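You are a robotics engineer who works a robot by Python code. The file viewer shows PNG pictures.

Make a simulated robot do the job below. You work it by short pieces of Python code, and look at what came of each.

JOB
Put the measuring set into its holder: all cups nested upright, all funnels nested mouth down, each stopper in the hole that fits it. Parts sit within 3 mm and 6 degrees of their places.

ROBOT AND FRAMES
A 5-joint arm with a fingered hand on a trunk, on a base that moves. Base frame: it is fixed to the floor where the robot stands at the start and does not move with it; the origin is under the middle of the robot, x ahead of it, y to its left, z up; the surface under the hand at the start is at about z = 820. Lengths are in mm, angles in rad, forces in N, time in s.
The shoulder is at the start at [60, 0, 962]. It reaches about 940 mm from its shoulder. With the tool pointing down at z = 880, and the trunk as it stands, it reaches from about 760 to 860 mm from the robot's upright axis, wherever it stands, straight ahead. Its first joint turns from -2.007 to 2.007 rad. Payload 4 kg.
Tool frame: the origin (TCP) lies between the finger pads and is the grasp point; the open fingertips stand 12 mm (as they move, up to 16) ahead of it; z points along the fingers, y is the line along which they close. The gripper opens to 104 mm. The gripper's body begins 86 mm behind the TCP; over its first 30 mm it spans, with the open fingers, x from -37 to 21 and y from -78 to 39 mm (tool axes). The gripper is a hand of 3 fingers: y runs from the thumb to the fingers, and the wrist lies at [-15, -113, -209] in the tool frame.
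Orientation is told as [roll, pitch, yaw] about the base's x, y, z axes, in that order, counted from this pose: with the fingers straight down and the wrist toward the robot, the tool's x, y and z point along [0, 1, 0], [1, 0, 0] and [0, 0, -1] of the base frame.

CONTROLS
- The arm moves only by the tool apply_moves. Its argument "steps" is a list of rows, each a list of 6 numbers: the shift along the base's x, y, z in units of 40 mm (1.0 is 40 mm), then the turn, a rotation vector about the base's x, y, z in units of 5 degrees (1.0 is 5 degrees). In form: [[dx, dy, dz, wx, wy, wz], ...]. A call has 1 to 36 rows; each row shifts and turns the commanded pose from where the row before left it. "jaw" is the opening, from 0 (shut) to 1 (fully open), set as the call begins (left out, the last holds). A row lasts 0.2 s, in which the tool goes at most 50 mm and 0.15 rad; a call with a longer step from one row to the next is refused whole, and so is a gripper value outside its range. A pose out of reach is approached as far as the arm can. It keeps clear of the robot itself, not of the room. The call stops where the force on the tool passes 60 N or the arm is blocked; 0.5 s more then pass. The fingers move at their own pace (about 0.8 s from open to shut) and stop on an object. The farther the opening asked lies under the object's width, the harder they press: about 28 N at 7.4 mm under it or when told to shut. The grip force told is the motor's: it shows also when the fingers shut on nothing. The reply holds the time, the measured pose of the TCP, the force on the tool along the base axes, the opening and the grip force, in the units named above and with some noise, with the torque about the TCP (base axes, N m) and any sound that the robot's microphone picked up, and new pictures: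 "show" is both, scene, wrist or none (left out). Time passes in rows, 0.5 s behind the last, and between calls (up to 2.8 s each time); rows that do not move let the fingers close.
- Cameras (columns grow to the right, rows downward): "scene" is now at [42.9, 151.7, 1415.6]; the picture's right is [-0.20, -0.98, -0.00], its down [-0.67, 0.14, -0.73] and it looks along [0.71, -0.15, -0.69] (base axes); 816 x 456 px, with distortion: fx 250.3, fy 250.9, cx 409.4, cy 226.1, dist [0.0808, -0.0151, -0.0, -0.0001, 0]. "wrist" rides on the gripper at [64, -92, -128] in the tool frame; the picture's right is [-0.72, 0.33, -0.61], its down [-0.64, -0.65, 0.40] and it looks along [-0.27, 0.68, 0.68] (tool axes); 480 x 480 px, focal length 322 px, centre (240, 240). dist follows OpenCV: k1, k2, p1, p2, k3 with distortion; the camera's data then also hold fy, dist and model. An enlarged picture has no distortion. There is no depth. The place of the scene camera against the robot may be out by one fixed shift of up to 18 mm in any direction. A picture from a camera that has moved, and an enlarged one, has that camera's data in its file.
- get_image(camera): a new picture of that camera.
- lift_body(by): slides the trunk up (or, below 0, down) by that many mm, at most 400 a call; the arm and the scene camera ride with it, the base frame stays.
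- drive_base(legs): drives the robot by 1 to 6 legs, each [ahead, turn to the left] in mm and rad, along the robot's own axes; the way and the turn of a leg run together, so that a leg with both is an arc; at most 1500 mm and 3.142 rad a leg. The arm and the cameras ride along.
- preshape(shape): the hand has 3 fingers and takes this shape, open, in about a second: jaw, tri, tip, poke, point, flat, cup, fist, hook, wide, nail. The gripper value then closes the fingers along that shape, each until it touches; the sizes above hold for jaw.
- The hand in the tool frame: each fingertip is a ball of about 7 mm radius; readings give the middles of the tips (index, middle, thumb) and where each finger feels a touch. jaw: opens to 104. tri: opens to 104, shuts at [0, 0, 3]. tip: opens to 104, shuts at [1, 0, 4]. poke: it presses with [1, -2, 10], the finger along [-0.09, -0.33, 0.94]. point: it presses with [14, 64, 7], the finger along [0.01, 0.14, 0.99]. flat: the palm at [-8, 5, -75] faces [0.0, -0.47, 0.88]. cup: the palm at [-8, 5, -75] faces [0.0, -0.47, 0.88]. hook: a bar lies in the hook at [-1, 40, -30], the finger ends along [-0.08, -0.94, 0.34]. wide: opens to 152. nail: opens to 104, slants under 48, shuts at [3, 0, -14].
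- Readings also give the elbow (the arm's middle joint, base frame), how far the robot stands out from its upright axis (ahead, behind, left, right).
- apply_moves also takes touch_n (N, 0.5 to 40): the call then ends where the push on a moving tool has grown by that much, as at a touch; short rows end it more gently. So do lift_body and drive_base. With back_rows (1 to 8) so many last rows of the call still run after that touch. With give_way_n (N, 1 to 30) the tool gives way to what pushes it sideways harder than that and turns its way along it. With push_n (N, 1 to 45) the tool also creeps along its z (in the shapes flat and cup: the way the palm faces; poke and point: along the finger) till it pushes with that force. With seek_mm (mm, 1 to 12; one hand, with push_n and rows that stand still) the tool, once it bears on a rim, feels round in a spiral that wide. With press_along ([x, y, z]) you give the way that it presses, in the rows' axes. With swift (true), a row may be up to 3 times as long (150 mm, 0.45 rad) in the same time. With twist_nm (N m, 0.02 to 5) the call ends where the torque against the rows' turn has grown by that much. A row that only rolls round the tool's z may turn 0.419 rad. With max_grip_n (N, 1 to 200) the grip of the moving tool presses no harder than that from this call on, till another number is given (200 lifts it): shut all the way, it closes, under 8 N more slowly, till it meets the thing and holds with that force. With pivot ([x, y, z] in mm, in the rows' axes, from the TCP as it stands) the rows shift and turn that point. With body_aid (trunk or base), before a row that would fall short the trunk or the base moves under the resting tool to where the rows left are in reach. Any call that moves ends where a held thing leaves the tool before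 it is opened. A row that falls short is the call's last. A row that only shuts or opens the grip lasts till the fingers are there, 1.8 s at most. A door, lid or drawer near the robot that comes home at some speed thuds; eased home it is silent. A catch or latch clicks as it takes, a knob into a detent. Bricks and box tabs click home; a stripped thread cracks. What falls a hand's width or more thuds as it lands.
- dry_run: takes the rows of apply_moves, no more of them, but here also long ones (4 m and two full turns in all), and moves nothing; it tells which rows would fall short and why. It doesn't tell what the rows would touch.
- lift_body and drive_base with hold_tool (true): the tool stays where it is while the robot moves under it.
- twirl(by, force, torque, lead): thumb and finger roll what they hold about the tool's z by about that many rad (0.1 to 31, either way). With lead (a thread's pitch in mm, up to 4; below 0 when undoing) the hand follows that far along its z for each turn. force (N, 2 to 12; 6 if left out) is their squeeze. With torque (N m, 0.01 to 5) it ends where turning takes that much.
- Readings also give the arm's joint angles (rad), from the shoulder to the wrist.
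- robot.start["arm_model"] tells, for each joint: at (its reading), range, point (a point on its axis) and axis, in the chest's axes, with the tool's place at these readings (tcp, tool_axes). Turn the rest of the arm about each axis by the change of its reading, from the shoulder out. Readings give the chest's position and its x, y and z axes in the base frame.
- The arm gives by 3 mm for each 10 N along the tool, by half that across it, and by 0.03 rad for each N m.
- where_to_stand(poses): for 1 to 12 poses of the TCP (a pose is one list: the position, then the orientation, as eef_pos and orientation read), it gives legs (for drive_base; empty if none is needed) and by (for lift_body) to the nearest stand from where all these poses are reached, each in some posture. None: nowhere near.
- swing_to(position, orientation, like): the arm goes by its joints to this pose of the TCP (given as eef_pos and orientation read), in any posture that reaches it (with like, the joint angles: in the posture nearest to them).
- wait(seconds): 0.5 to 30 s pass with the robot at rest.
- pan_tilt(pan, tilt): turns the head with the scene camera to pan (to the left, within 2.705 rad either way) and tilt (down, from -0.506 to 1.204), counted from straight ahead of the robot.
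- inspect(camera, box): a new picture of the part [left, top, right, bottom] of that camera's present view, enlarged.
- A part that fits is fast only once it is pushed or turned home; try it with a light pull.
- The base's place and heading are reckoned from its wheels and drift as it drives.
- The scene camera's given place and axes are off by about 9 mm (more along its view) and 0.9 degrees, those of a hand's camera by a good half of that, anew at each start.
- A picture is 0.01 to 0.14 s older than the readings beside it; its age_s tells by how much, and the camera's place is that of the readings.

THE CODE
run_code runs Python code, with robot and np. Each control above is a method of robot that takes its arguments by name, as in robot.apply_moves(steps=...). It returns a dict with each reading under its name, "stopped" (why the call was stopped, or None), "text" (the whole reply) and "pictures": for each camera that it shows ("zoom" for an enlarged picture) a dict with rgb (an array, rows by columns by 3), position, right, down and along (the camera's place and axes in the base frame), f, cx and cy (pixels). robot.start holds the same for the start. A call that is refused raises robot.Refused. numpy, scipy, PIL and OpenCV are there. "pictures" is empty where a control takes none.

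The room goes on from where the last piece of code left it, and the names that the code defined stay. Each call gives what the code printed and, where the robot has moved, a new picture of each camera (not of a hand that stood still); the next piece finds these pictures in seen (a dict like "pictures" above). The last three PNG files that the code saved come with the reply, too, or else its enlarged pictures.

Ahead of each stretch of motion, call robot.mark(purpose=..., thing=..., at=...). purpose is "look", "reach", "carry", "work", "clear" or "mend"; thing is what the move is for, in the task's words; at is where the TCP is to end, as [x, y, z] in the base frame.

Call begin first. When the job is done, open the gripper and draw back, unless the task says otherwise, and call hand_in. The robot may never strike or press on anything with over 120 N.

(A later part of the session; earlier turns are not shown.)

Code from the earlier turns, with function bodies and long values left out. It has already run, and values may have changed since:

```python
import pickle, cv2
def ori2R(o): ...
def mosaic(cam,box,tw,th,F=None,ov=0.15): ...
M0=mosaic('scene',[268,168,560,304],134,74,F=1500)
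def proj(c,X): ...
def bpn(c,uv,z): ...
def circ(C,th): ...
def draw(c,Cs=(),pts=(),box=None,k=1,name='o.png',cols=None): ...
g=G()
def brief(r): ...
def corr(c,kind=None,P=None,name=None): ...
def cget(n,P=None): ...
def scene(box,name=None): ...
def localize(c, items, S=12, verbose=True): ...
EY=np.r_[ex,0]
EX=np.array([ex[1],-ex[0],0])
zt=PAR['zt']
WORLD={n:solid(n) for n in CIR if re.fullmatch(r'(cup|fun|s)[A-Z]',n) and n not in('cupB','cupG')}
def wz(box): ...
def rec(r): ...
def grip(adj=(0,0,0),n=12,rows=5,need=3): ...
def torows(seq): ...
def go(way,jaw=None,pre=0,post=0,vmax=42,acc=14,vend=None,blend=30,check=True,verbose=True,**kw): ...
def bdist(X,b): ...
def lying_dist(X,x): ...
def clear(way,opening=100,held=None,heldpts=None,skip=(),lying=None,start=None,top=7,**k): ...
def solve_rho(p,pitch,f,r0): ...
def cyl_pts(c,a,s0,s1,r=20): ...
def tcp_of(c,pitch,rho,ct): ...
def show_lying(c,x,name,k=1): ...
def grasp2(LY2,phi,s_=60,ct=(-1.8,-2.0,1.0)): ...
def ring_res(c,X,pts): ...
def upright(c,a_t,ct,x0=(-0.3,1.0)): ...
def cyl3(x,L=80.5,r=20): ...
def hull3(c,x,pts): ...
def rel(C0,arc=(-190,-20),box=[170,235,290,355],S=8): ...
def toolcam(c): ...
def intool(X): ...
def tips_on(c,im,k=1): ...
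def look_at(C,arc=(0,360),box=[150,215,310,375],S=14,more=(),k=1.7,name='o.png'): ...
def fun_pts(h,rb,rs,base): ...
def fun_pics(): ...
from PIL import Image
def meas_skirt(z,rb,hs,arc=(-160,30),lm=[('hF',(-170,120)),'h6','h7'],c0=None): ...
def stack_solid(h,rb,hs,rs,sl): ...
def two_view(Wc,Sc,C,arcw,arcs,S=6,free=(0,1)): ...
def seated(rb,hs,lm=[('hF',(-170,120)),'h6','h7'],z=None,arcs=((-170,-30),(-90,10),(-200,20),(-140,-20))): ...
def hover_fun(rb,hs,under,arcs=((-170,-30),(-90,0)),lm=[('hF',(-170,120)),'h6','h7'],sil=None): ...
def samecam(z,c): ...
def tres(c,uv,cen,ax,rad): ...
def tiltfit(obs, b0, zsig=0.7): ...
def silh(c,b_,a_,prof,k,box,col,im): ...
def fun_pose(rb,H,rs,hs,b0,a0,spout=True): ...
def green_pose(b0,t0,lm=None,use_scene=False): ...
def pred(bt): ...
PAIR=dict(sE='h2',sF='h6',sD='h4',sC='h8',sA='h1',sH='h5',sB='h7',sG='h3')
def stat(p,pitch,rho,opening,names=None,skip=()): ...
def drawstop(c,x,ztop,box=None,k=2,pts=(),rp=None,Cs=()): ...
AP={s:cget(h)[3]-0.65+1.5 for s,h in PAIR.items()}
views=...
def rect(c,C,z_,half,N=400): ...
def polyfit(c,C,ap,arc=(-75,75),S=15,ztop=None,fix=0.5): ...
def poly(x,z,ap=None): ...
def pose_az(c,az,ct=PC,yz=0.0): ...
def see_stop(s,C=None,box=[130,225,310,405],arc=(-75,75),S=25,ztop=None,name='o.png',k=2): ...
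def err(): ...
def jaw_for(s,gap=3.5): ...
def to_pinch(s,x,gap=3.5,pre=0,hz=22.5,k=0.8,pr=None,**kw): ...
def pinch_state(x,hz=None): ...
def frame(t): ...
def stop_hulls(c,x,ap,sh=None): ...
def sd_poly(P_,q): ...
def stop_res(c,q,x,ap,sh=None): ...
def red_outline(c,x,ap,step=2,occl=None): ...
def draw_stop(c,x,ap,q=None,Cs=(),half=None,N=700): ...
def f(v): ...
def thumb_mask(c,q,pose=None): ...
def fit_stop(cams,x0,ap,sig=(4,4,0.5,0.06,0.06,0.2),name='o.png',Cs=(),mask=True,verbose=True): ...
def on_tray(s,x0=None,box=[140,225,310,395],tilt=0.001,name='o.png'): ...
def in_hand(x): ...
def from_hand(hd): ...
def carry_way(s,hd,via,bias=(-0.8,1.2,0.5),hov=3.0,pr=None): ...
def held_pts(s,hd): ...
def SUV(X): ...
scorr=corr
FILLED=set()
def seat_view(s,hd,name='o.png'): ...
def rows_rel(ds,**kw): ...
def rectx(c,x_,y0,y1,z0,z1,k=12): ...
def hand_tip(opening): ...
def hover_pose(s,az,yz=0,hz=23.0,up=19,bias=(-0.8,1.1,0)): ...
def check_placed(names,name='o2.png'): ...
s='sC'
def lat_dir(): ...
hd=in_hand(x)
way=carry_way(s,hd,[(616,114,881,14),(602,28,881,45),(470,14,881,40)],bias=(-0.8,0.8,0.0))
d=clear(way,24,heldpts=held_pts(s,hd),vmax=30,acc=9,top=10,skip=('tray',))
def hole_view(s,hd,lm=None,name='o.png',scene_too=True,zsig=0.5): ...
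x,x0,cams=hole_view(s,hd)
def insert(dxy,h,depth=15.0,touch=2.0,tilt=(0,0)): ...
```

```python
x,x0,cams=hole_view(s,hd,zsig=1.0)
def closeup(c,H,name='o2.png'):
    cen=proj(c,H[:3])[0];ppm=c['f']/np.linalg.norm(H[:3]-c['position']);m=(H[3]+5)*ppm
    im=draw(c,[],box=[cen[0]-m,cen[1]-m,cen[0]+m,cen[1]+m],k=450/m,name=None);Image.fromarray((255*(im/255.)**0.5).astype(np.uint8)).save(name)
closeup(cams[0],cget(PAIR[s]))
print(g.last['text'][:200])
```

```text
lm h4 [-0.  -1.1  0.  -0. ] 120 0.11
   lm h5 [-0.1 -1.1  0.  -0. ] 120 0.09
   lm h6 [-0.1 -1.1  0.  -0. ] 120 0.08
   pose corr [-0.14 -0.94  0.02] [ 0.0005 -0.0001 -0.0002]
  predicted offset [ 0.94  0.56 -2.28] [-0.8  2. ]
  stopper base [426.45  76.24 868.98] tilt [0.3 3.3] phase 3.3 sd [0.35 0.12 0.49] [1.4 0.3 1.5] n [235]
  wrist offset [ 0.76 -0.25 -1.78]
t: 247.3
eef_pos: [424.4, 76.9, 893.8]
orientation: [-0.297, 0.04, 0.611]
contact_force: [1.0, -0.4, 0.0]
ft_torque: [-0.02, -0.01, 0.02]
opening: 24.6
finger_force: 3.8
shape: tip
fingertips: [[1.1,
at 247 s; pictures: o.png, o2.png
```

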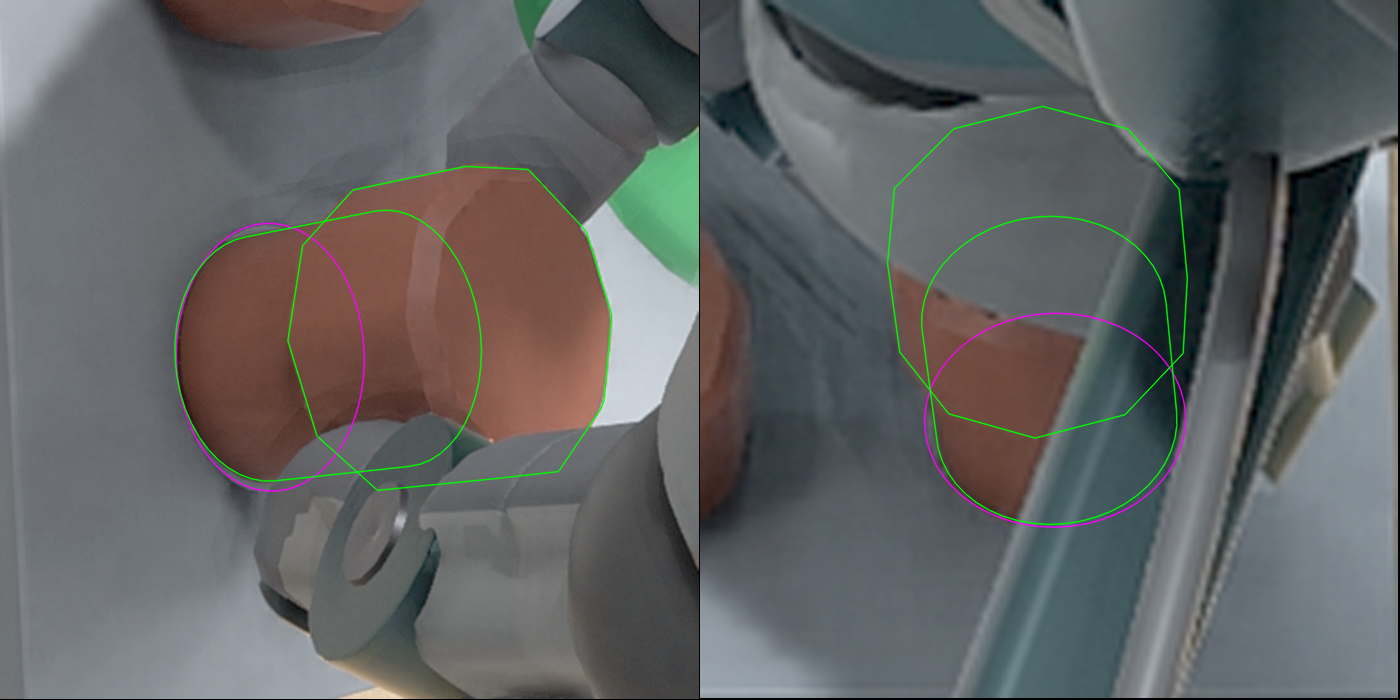

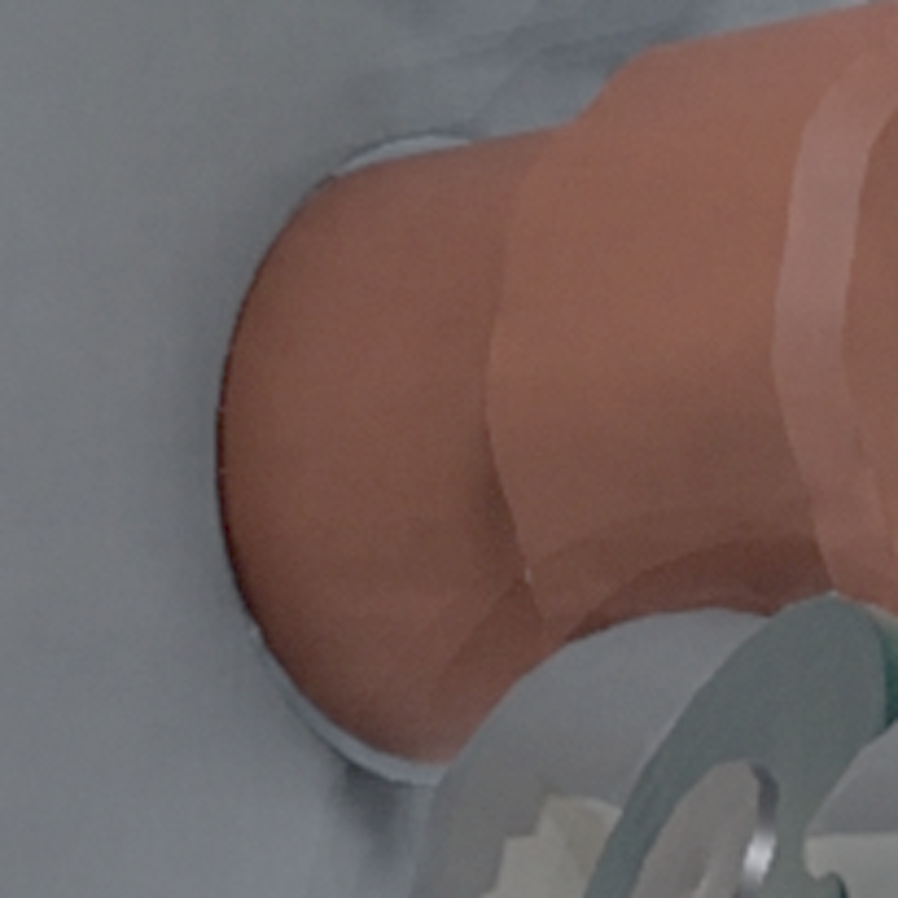

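```python
r=robot.wait(seconds=0.6);rec(r);brief(r);print(r['ft_torque'])
```

```text
stopped: None {'t': 247.9, 'eef_pos': [424.3, 76.9, 893.9], 'orientation': [-0.297, 0.04, 0.611], 'contact_force': [0.9, -0.2, -0.4], 'opening': 24.6, 'finger_force': 3.3, 'fingertips': [[-0.1, 18.4, 3.8], [-9.1, -4.1, -52.7], [0.0, -17.8, 2.8]]} {'mean force': [0.25, -0.16, -0.4], 'touch': [[1.1, 12.8, 3.1], None, [-1.4, -10.4, 2.9]]}
[0.0, 0.0, 0.02]
at 248 s; pictures: scene, wrist
```

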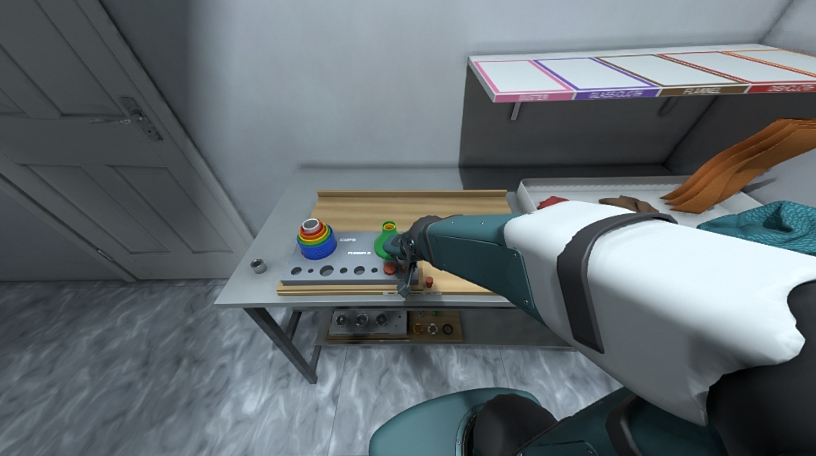

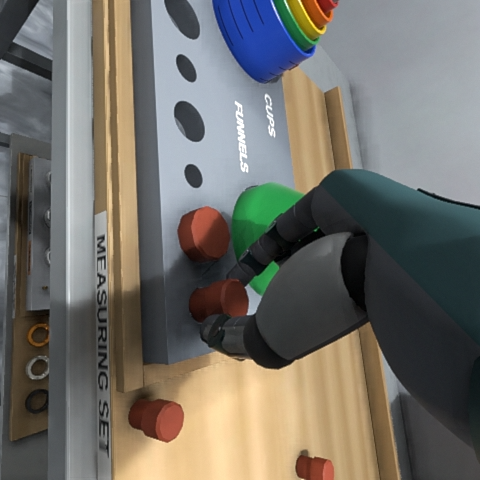

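```python
r=rows_rel([(0,-0.1,-1.5),(0,-0.3,-2.5),(-0.2,-0.3,-3),(-0.2,-0.2,-3),(0,0,-2),(0,0,-1.0)],touch_n=2.2)
seat_view(s,hd)
```

```text
stopped: stopped in row 6: the force on the tool changed by as much as was asked; the commanded pose now lies on the row's line, as far along as the tool got {'t': 249.8, 'eef_pos': [424.5, 77.4, 883.7], 'orientation': [-0.299, 0.042, 0.608], 'contact_force': [-0.4, 0.1, 0.2], 'opening': 24.6, 'finger_force': 3.7, 'fingertips': [[0.8, 18.5, 2.0], [-9.1, -4.1, -52.7], [0.0, -17.8, 2.8]]} {'touch': [[1.7, 15.8, 6.8], None, [-1.0, -11.8, 2.8]]}
  moved [ -0.4  -0.9 -10.1] err [ 0.9 -0.5  0. ]
  base by readings, from hole [  0.8   0.  -12.6]
at 250 s; pictures: scene, wrist, o.png
```

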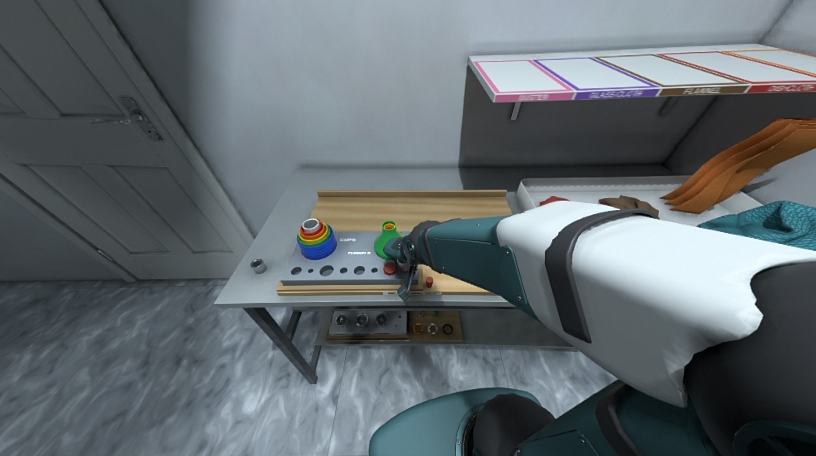

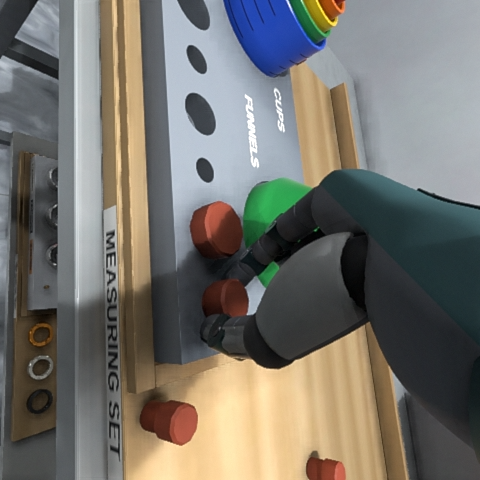

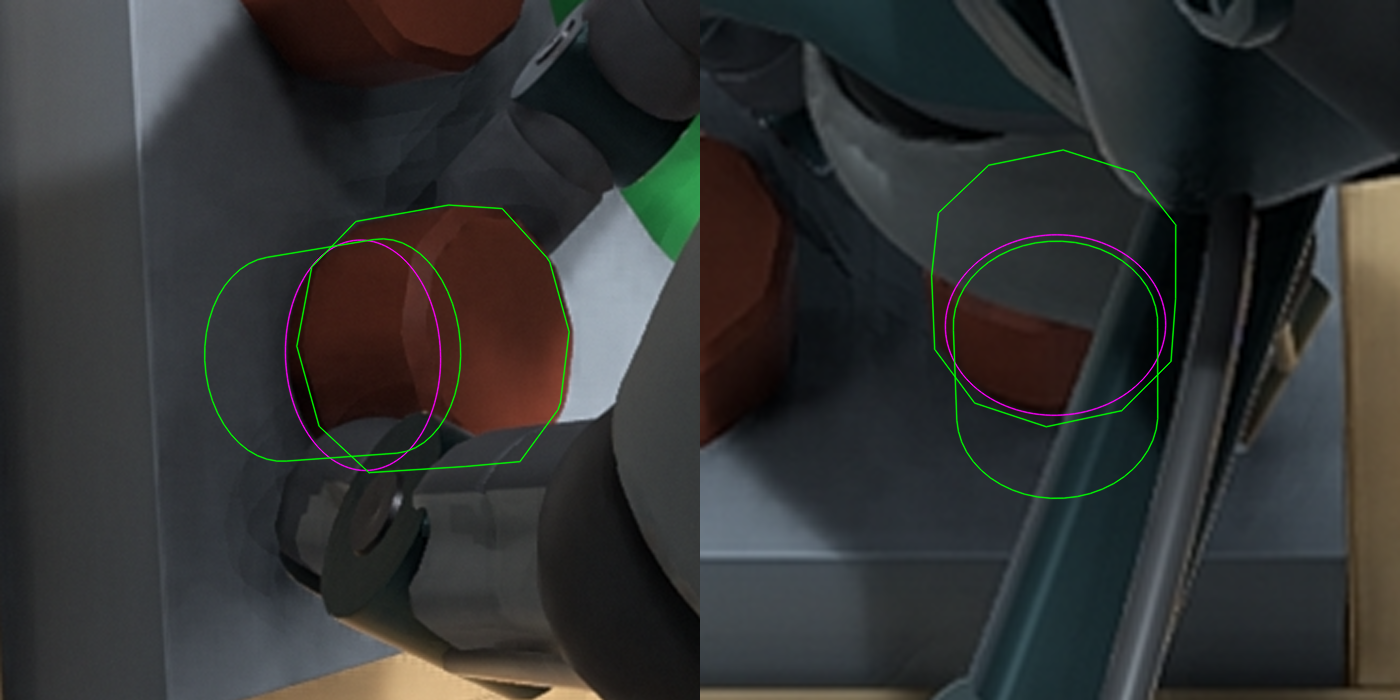

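```python
def placed(s):
    h=PAIR[s];FILLED.add(h);WORLD['p'+s[1]]=dict(xy=cget(h)[:2],prof=[(865,AP[s]*1.05),(884.2,AP[s]*1.05)])
SIZE=dict(sE=12,sF=15,sD=18,sC=21,sA=24,sH=27,sB=30,sG=33)
def next_stop(prev,s,az,via,yz=-0.02,gap=3.5,run=True,**hk):
    placed(prev);ph,pi_,rh=hover_pose(s,az,yz,**hk);op=max(AP[prev]+gap,min(AP[s]+3.5,AP[prev]+gap+1.5))
    way=[[*(g.p+[0,0,10]),g.pitch,4,g.rho]]
    for i,v in enumerate(via):
        f=v[4] if len(v)>4 else (i+0.5)/(len(via));way.append([*v[:3],g.pitch+f*(pi_-g.pitch),v[3],g.rho+f*(rh-g.rho)])
    way+=[[ph[0],ph[1],max(ph[2]+10,via[-1][2]-4),pi_,14,rh],[*ph,pi_,0,rh]]
    d=clear(way,2*op,skip=('p'+prev[1],'holder'),top=6);print('   holder',clear(way[1:],2*op,start=(np.array(way[0][:3]),g.pitch,g.rho),top=2))
    if not run: return way
    assert d>2
    robot.mark(purpose='reach',thing=f'stopper ({SIZE[s]} mm)',at=[float(v) for v in ph-[0,0,19]])
    return go(way,jaw=(op+0.8)/53.6,pre=2,acc=12)
s='sD'
r=next_stop('sC',s,-20.2,[(g.p[0]+3,g.p[1]-3,912,18,0.0)])
x=on_tray(s);check_placed(['sB','sC'])
```

```text
clearance {'finger/pB': 2.7, 'tip/sD': 8.5, 'finger/stack': 17.0, 'tip/strip': 20.8, 'ttip/sF': 26.7, 'tip/tray': 29.8} rows 11 joint margin [1.7  0.11 0.06 1.7  2.5 ]
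clearance {'tip/pC': 0.7, 'tip/pB': 6.7} rows 11 joint margin [1.7  0.09 0.08 1.7  2.5 ]
   holder 0.6924934838217291
stopped: None {'t': 253.6, 'eef_pos': [532.8, -107.0, 885.9], 'orientation': [0.068, 0.023, -0.358], 'contact_force': [-0.3, -1.3, 1.2], 'opening': 31.5, 'finger_force': 0.0, 'fingertips': [[-0.3, 23.6, 4.1], [-9.0, -4.3, -46.6], [-0.5, -22.6, 3.2]]} {}
  rows 14 cmd [ 532.2 -106.   886.8] [ 0.068  0.02  -0.351] err [ 0.6 -1.  -0.9] [ 0.001  0.003 -0.007]
  stopper base [ 532.47 -105.87  841.28] tilt [-0.  0.] phase 15.8 sd [0.16 0.18 0.37] [0.1 0.1 1.3] n [124]
  off flats -0.3 base in tool [-2.1  0.3 44.6]
  tips rel. to stopper (along, left, height): index [24.2 -1.  39.7] thumb [-22.   -1.2  41.6]
at 254 s; pictures: scene, wrist, o.png, o2.png
```

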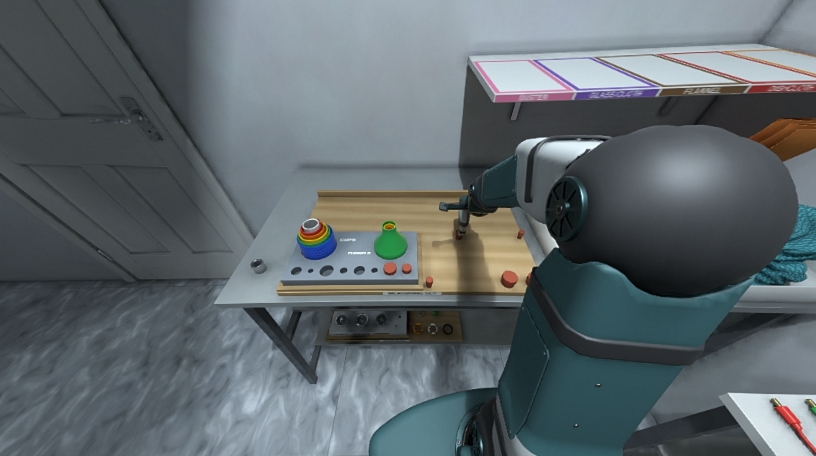

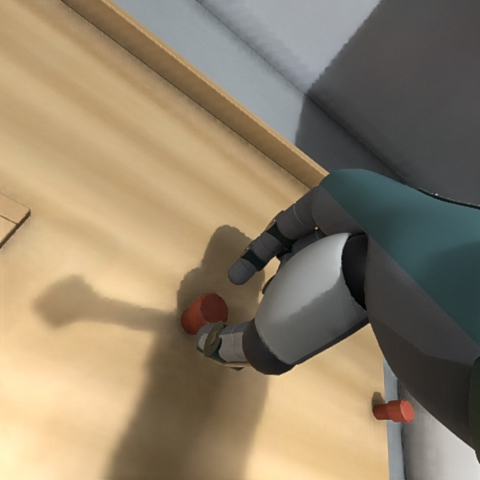

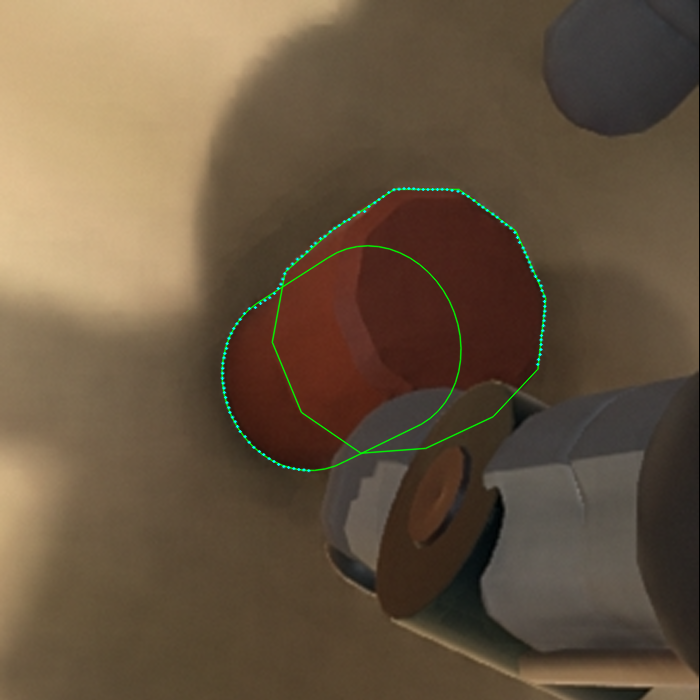

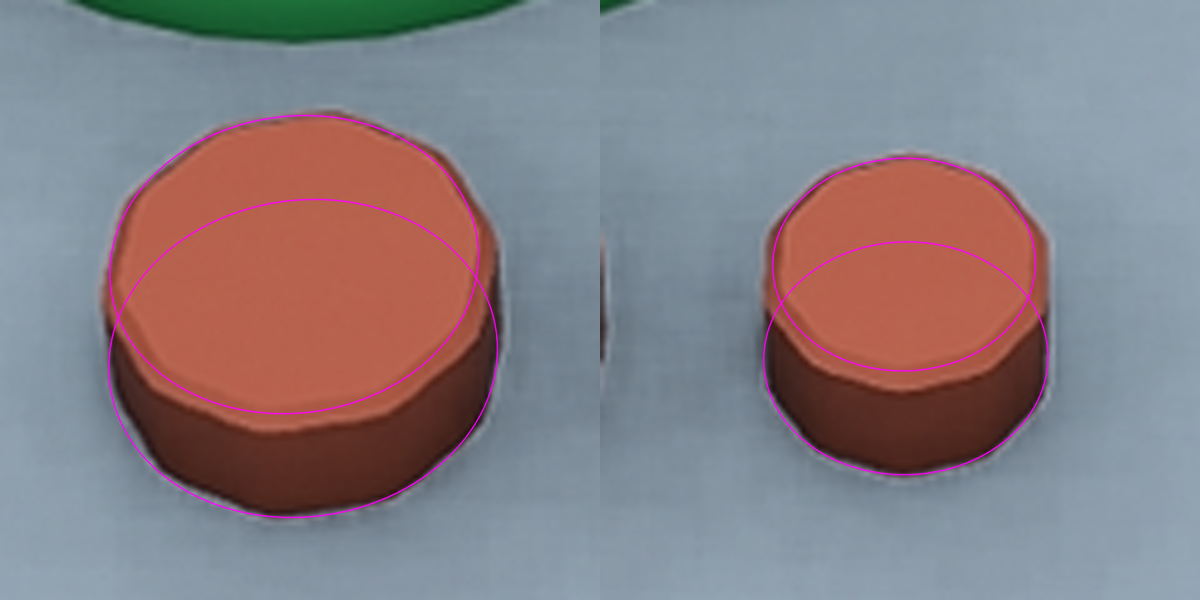

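```python
VB1=corr(wz([330,340,470,480]));VB2=scene([480,190,614,280])
PC=np.array([0.0,0.7,3.3])
def pick(s,x,n,gap=3.2,hz=22.4,pre=0,tol=0.7,lift0=0):
    r=to_pinch(s,x,gap=gap,pre=pre,hz=hz,k=0.9)
    x=on_tray(s,x,name='o.png')
    if r['stopped']: return None
    l=g.log[-1];pe,Re=np.array(l['eef_pos']),ori2R(l['orientation']);d=np.r_[x[:2],x[2]*0.5+zt*0.5+hz]-(pe+Re@PC);print('  pinch off by',d.round(1))
    if np.abs(d).max()>2.5: return None
    la=lat_dir();adj=(d@la)*la*(abs(d@la)>tol)+np.r_[0,0,d[2]]*(abs(d[2])>1.0)+g.R[:,1]*(d@g.R[:,1])*(abs(d@g.R[:,1])>1.2)
    r=grip(adj=adj,n=n,rows=5,need=2)
    return on_tray(s,x,tilt=0.04,name='o2.png')
x=pick(s,x,3.2)
```

```text
stopped: None {'t': 254.9, 'eef_pos': [531.2, -106.1, 868.5], 'orientation': [0.068, 0.023, -0.356], 'contact_force': [1.0, -0.7, 0.3], 'opening': 28.9, 'finger_force': 0.1, 'fingertips': [[-0.5, 20.7, 4.2], [-7.5, -5.4, -47.1], [-0.5, -22.1, 2.8]]} {}
  rows 5 cmd [ 531.2 -104.9  868.1] [ 0.068  0.02  -0.349] err [-0.  -1.2  0.4] [ 0.001  0.003 -0.007]
  stopper base [ 532.17 -106.36  841.48] tilt [-0.  0.] phase 15.8 sd [0.2  0.2  0.37] [0.1 0.1 1.3] n [136]
  off flats -0.2 base in tool [-1.7  1.6 26.9]
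  tips rel. to stopper (along, left, height): index [19.6 -0.3 22.2] thumb [-23.2  -0.4  24.6]
  pinch off by [ 0.3 -0.3 -1.3]
stopped: None {'t': 256.2, 'eef_pos': [530.2, -106.1, 867.5], 'orientation': [0.068, 0.023, -0.356], 'contact_force': [-1.6, 0.0, 0.7], 'opening': 18.7, 'finger_force': 2.7, 'fingertips': [[-0.4, 17.7, 4.1], [-8.3, -3.0, -52.5], [0.0, -15.4, 3.0]]} {'mean force': [0.19, 0.16, 0.35], 'touch': [[0.7, 13.3, 3.8], None, [-0.7, -8.9, 3.6]]}
  rows 6 cmd [ 531.2 -104.9  866.8] [ 0.068  0.02  -0.349] err [-1.  -1.2  0.7] [ 0.001  0.003 -0.007]
  stopper base [ 531.62 -106.28  841.92] tilt [ 1.4 -0.4] phase 16.9 sd [0.26 0.25 0.59] [0.6 0.5 1.4] n [130]
  off flats -1.2 base in tool [-1.4  2.  25.5]
  tips rel. to stopper (along, left, height): index [16.2 -0.4 21.4] thumb [-16.9  -0.1  23.3]
at 256 s; pictures: scene, wrist, o.png, o2.png
```

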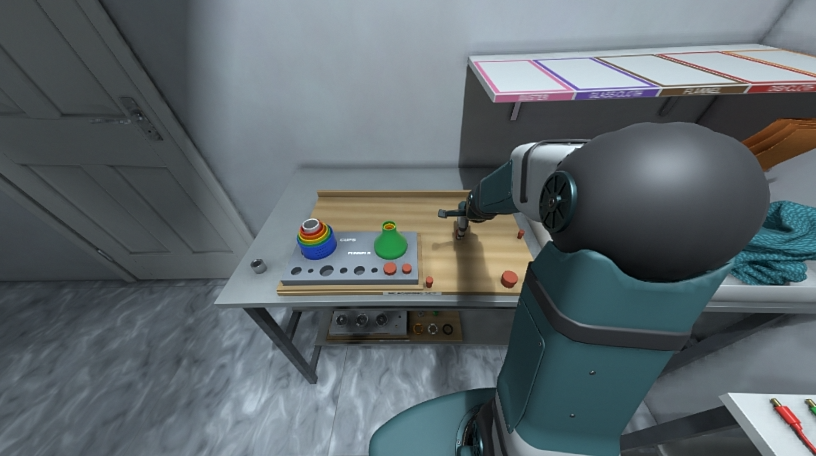

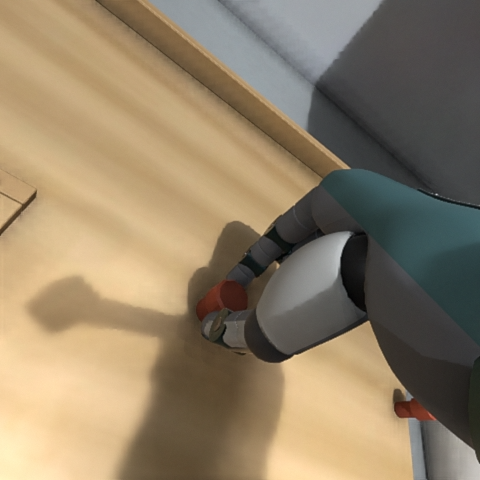

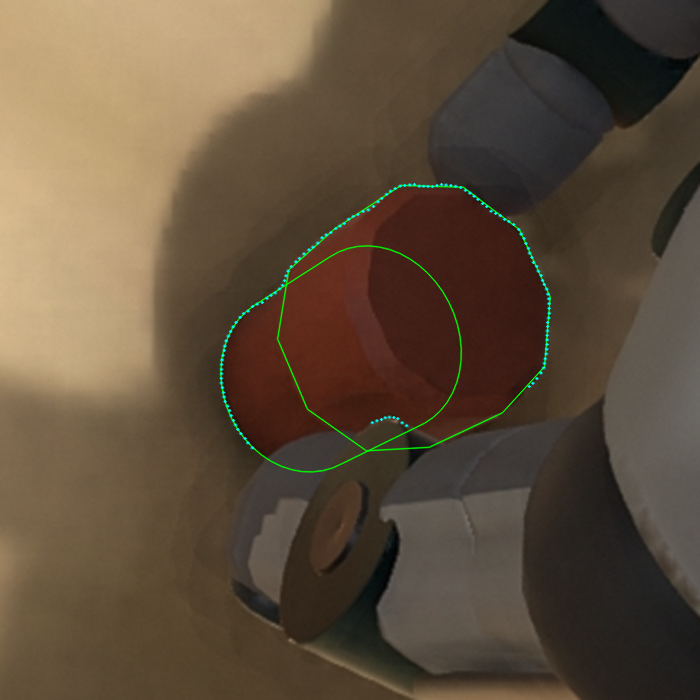

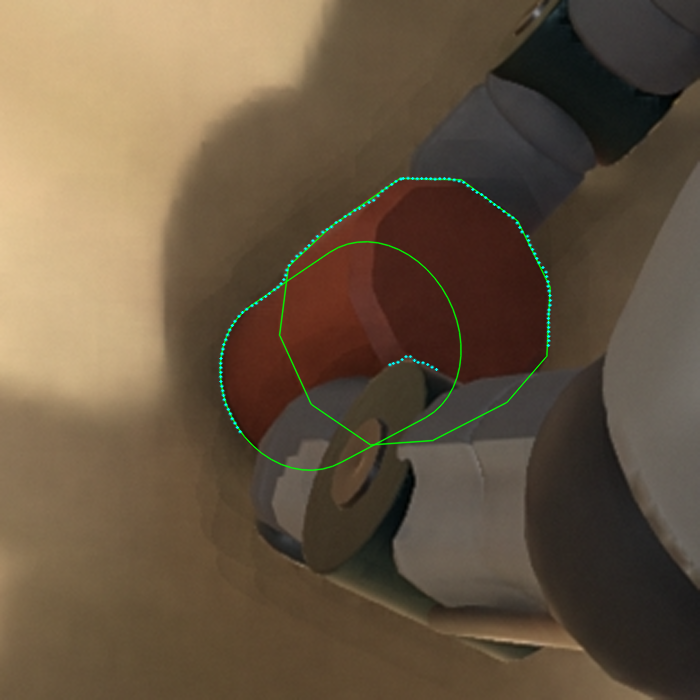

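```python
def carry(s,x,via,bias=(-0.8,1.0,0.0),dmin=2,vmax=30,**k):
    hd=in_hand(x);WORLD.pop(s,None);way=carry_way(s,hd,via,bias=bias,**k)
    d=clear(way,2*AP[s],heldpts=held_pts(s,hd),vmax=vmax,acc=9,top=8,skip=('tray',));assert d>dmin
    robot.mark(purpose='carry',thing=f'stopper ({SIZE[s]} mm)',at=[float(way[-1][0]),float(way[-1][1]),float(way[-1][2]-16)])
    r=go(way,vmax=vmax,acc=9);return hd
hd=carry(s,x,[(528,-100,880,20),(436,50,892,50),(436,160,892,40)])
x,x0,cams=hole_view(s,hd)
```

```text
clearance {'held/holder': 3.0, 'held/pC': 7.4, 'held/pB': 7.6, 'tip/holder': 16.7, 'finger/stack': 18.2, 'held/stack': 20.9, 'tip/pB': 21.4, 'ttip/pC': 21.7} rows 18 joint margin [1.46 0.1  0.17 1.68 2.89]
stopped: None {'t': 260.2, 'eef_pos': [458.0, 233.7, 898.6], 'orientation': [0.071, 0.017, 0.394], 'contact_force': [-0.3, -0.7, -0.7], 'opening': 18.7, 'finger_force': 3.2, 'fingertips': [[-0.4, 17.7, 4.1], [-7.6, -3.3, -53.1], [0.0, -15.4, 3.0]]} {'touch': [[0.9, 13.1, 3.7], None, [1.0, -9.3, 3.4]]}
  rows 18 cmd [457.1 235.7 899.3] [0.068 0.02  0.402] err [ 0.9 -2.  -0.7] [ 0.004 -0.001 -0.008]
   lm h1 [-0.5 -0.5  0.  -0.1] 120 0.08
   lm h2 [-0.4 -0.4  0.  -0. ] 120 0.09
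   lm h3 [-0.4 -0.3  0.  -0. ] 120 0.12
   pose corr [ 0.09 -0.34 -0.07] [0.0003 0.0002 0.0003]
  predicted offset [-0.73  0.15  3.07] [1.1 0.4]
  stopper base [458.65 235.58 873.8 ] tilt [0.9 1.5] phase 21.7 sd [0.28 0.11 0.45] [0.6 0.4 1.3] n [202]
  wrist offset [-0.52  0.05  3.03]
at 260 s; pictures: scene, wrist, o.png
```

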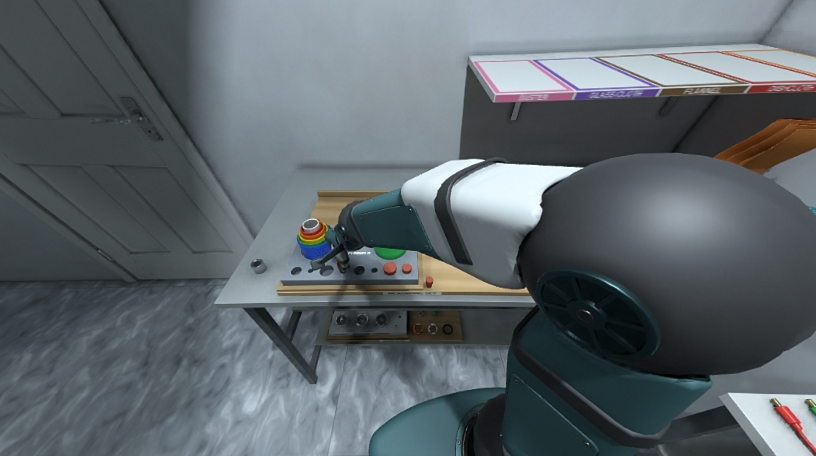

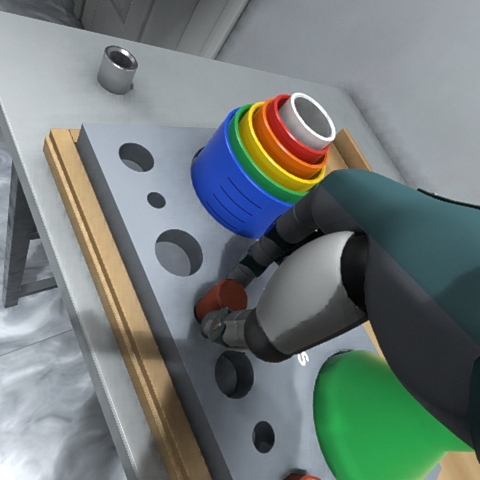

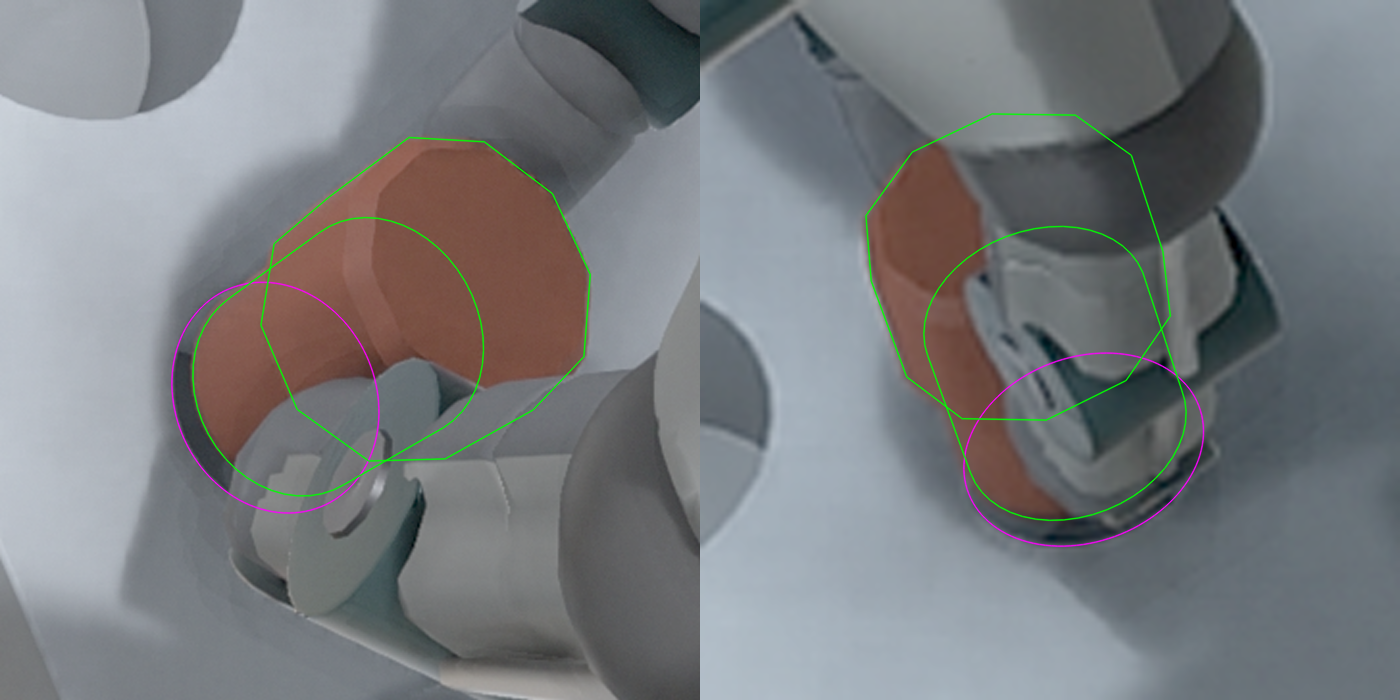

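```python
r=insert((0.4,-0.1),3.0,depth=13.0,touch=2.3,tilt=x[3:5])
seat_view(s,hd)
```

```text
stopped: None {'t': 262.3, 'eef_pos': [457.3, 234.1, 883.2], 'orientation': [0.071, 0.017, 0.394], 'contact_force': [0.2, -0.6, -0.5], 'opening': 18.7, 'finger_force': 3.8, 'fingertips': [[-0.4, 17.7, 4.1], [-7.6, -3.3, -53.1], [0.0, -15.4, 3.0]]} {'touch': [[1.0, 13.2, 3.6], None, [0.7, -8.4, 2.7]]}
  moved [  0.3  -0.2 -16. ] err [-0.2 -1.4 -0.1]
  depth 13.0
  base by readings, from hole [ -0.6  -0.5 -13.1]
at 262 s; pictures: scene, wrist, o.png
```

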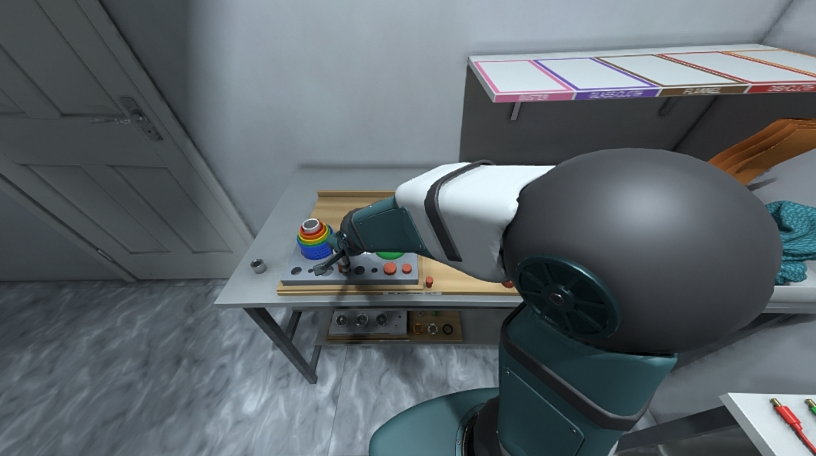

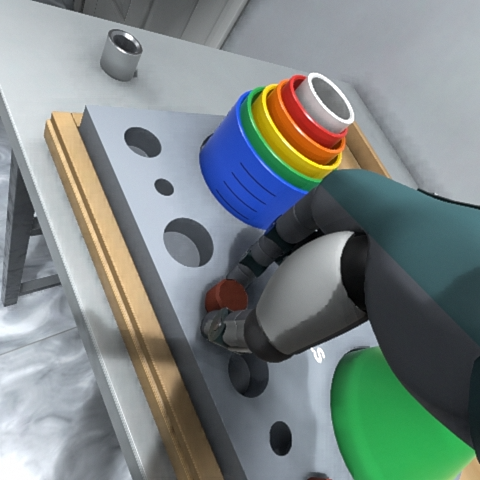

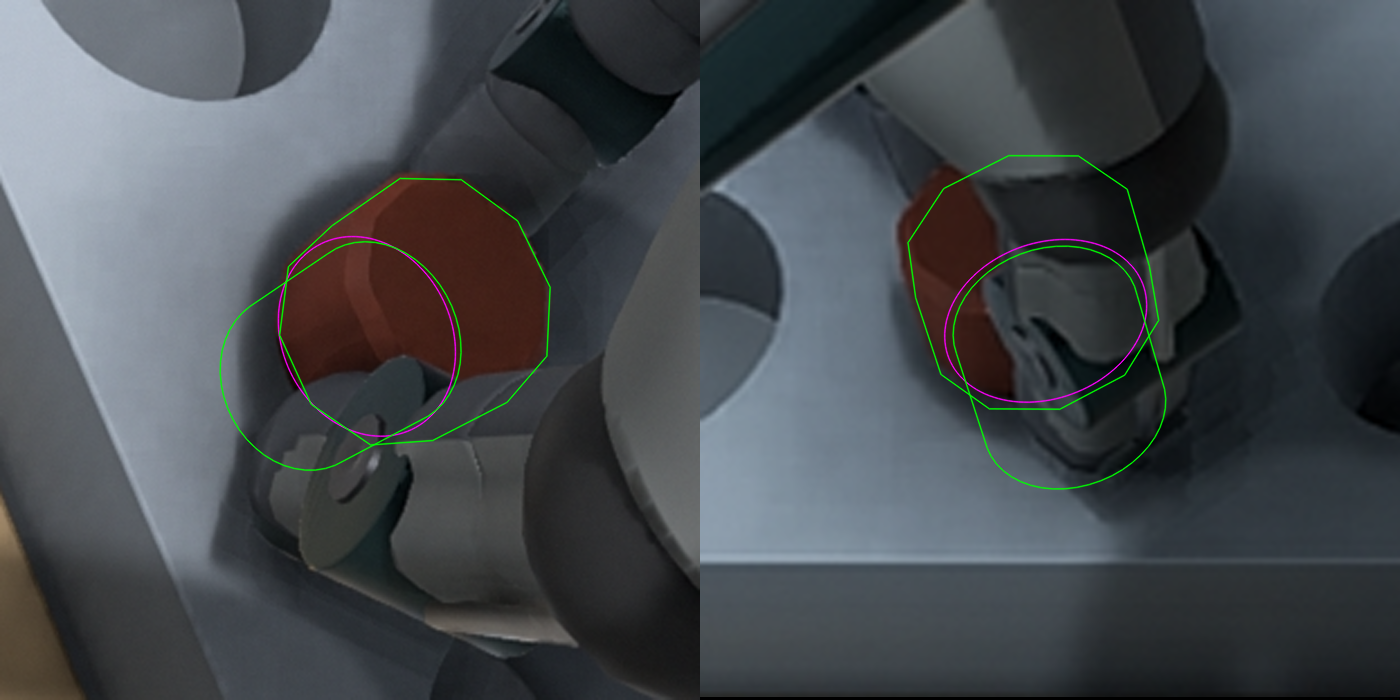

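```python
def tpt(xp,yp,z_): return EX*xp+EY*yp+np.array([0,0,z_])
print(cget('sE')[:3]@EX,cget('sE')[:3]@EY)
ims=[]
for c in(corr(M0),corr(views['W1']),VB1):
    cen=proj(c,cget('sE')[:3])[0];ppm=c['f']/np.linalg.norm(cget('sE')[:3]-c['position']);m=110*ppm;box=np.array([max(cen[0]-m,0),max(cen[1]-m,0),cen[0]+m,cen[1]+m]).astype(int);k=320/m
    im=draw(c,[],box=box,k=k,name=None)
    for yp,z_,col in((-205,925,(255,0,0)),(-205,880,(255,255,0)),(-186,zt,(0,255,0))):
        uv=(proj(c,np.array([tpt(xp,yp,z_) for xp in np.linspace(440,640,10)]))-box[:2])*k;cv2.polylines(im,[uv.astype(np.int32)],False,col,1)
    o=np.zeros((640,640,3),np.uint8);o[:im.shape[0],:im.shape[1]]=im[:640,:640];ims.append(o)
Image.fromarray(np.hstack(ims)).save('o.png')
```

```text
543.282240333518 -176.42509055012383
at 262 s; pictures: o.png
```

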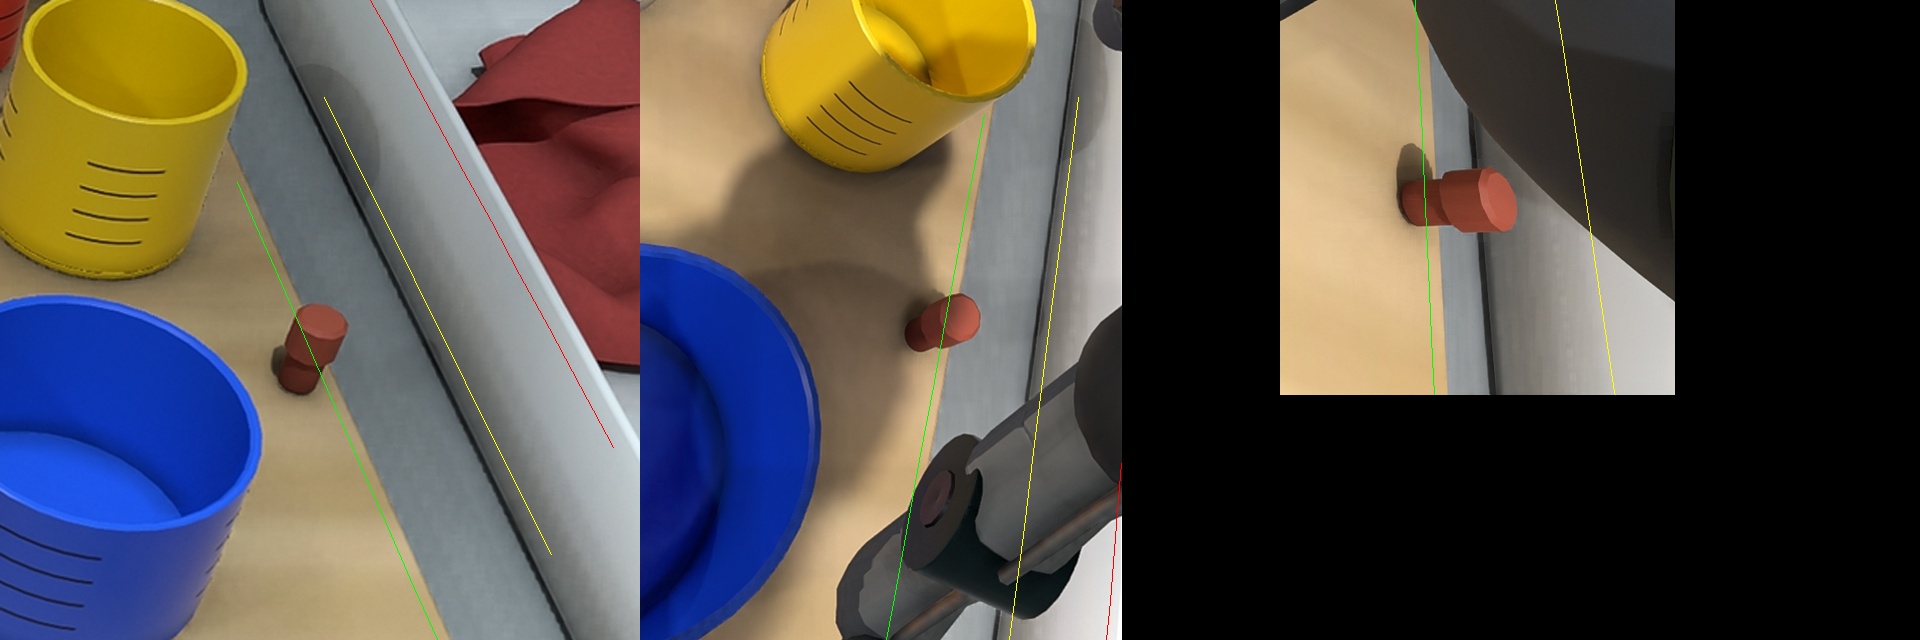

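```python
def ray(c,pt):
    cen=proj(c,cget('sE')[:3])[0];ppm=c['f']/np.linalg.norm(cget('sE')[:3]-c['position']);m=110*ppm;box=np.array([max(cen[0]-m,0),max(cen[1]-m,0)]).astype(int);return np.array(pt)/(320/m)+box
for nm,c,pts in(('M0 foot',corr(M0),[(415,322),(570,638)]),('W1 foot',corr(views['W1']),[(435,50),(390,400)]),('VB1 foot',VB1,[(194,150),(215,393)]),('M0 rim',corr(M0),[(470,160),(630,430)])):
    for z_ in((815,821,830) if 'foot' in nm else (880,900,920,940)):
        print(nm,z_,[(round(P_@EX),round(P_@EY)) for P_ in bpn(c,np.array([ray(c,p_) for p_ in pts]),z_)])
```

```text
M0 foot 815 [(597, -242), (461, -243)]
M0 foot 821 [(591, -238), (456, -239)]
M0 foot 830 [(582, -232), (449, -233)]
W1 foot 815 [(714, -243), (545, -243)]
W1 foot 821 [(709, -239), (542, -239)]
W1 foot 830 [(702, -233), (539, -234)]
VB1 foot 815 [(587, -251), (512, -252)]
VB1 foot 821 [(583, -242), (510, -243)]
VB1 foot 830 [(578, -229), (508, -230)]
M0 rim 880 [(608, -243), (487, -246)]
M0 rim 900 [(585, -228), (469, -231)]
M0 rim 920 [(562, -213), (451, -216)]
M0 rim 940 [(539, -197), (433, -200)]
at 262 s; pictures: none, as the robot has not moved
```

```python
s='sE'
r=next_stop('sD',s,-22,[(g.p[0]-4,g.p[1]-6,914,18,0.0),(440,70,914,60,0.3)])
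x=on_tray(s);check_placed(['sD'])
```

```text
clearance {'finger/stack': 3.5, 'tip/sE': 9.5, 'middle/bin': 10.3, 'ttip/pC': 18.4, 'ttip/pB': 18.6, 'tip/strip': 20.7} rows 17 joint margin [1.37 0.14 0.2  1.68 2.75]
clearance {'tip/pD': 0.2, 'finger/stack': 4.4} rows 17 joint margin [1.37 0.14 0.2  1.68 2.75]
   holder 0.23504993545880648
stopped: None {'t': 267.6, 'eef_pos': [495.5, -285.4, 887.4], 'orientation': [-0.151, 0.019, -0.39], 'contact_force': [-0.6, 0.0, -0.9], 'opening': 26.4, 'finger_force': 0.0, 'fingertips': [[-0.1, 21.5, 3.7], [-8.9, -3.3, -47.8], [-0.8, -21.9, 4.2]]} {}
  rows 20 cmd [ 495.9 -283.8  886.8] [-0.152  0.02  -0.383] err [-0.4 -1.6  0.6] [ 0.    -0.001 -0.007]
  stopper base [ 495.68 -286.26  841.91] tilt [0. 0.] phase 16.8 sd [0.16 0.31 0.42] [0.1 0.1 2. ] n [148]
  off flats -3.2 base in tool [ 6.1  1.4 45.1]
  tips rel. to stopper (along, left, height): index [20.9  0.1 41.8] thumb [-22.5  -0.7  42.2]
at 268 s; pictures: scene, wrist, o.png, o2.png
```

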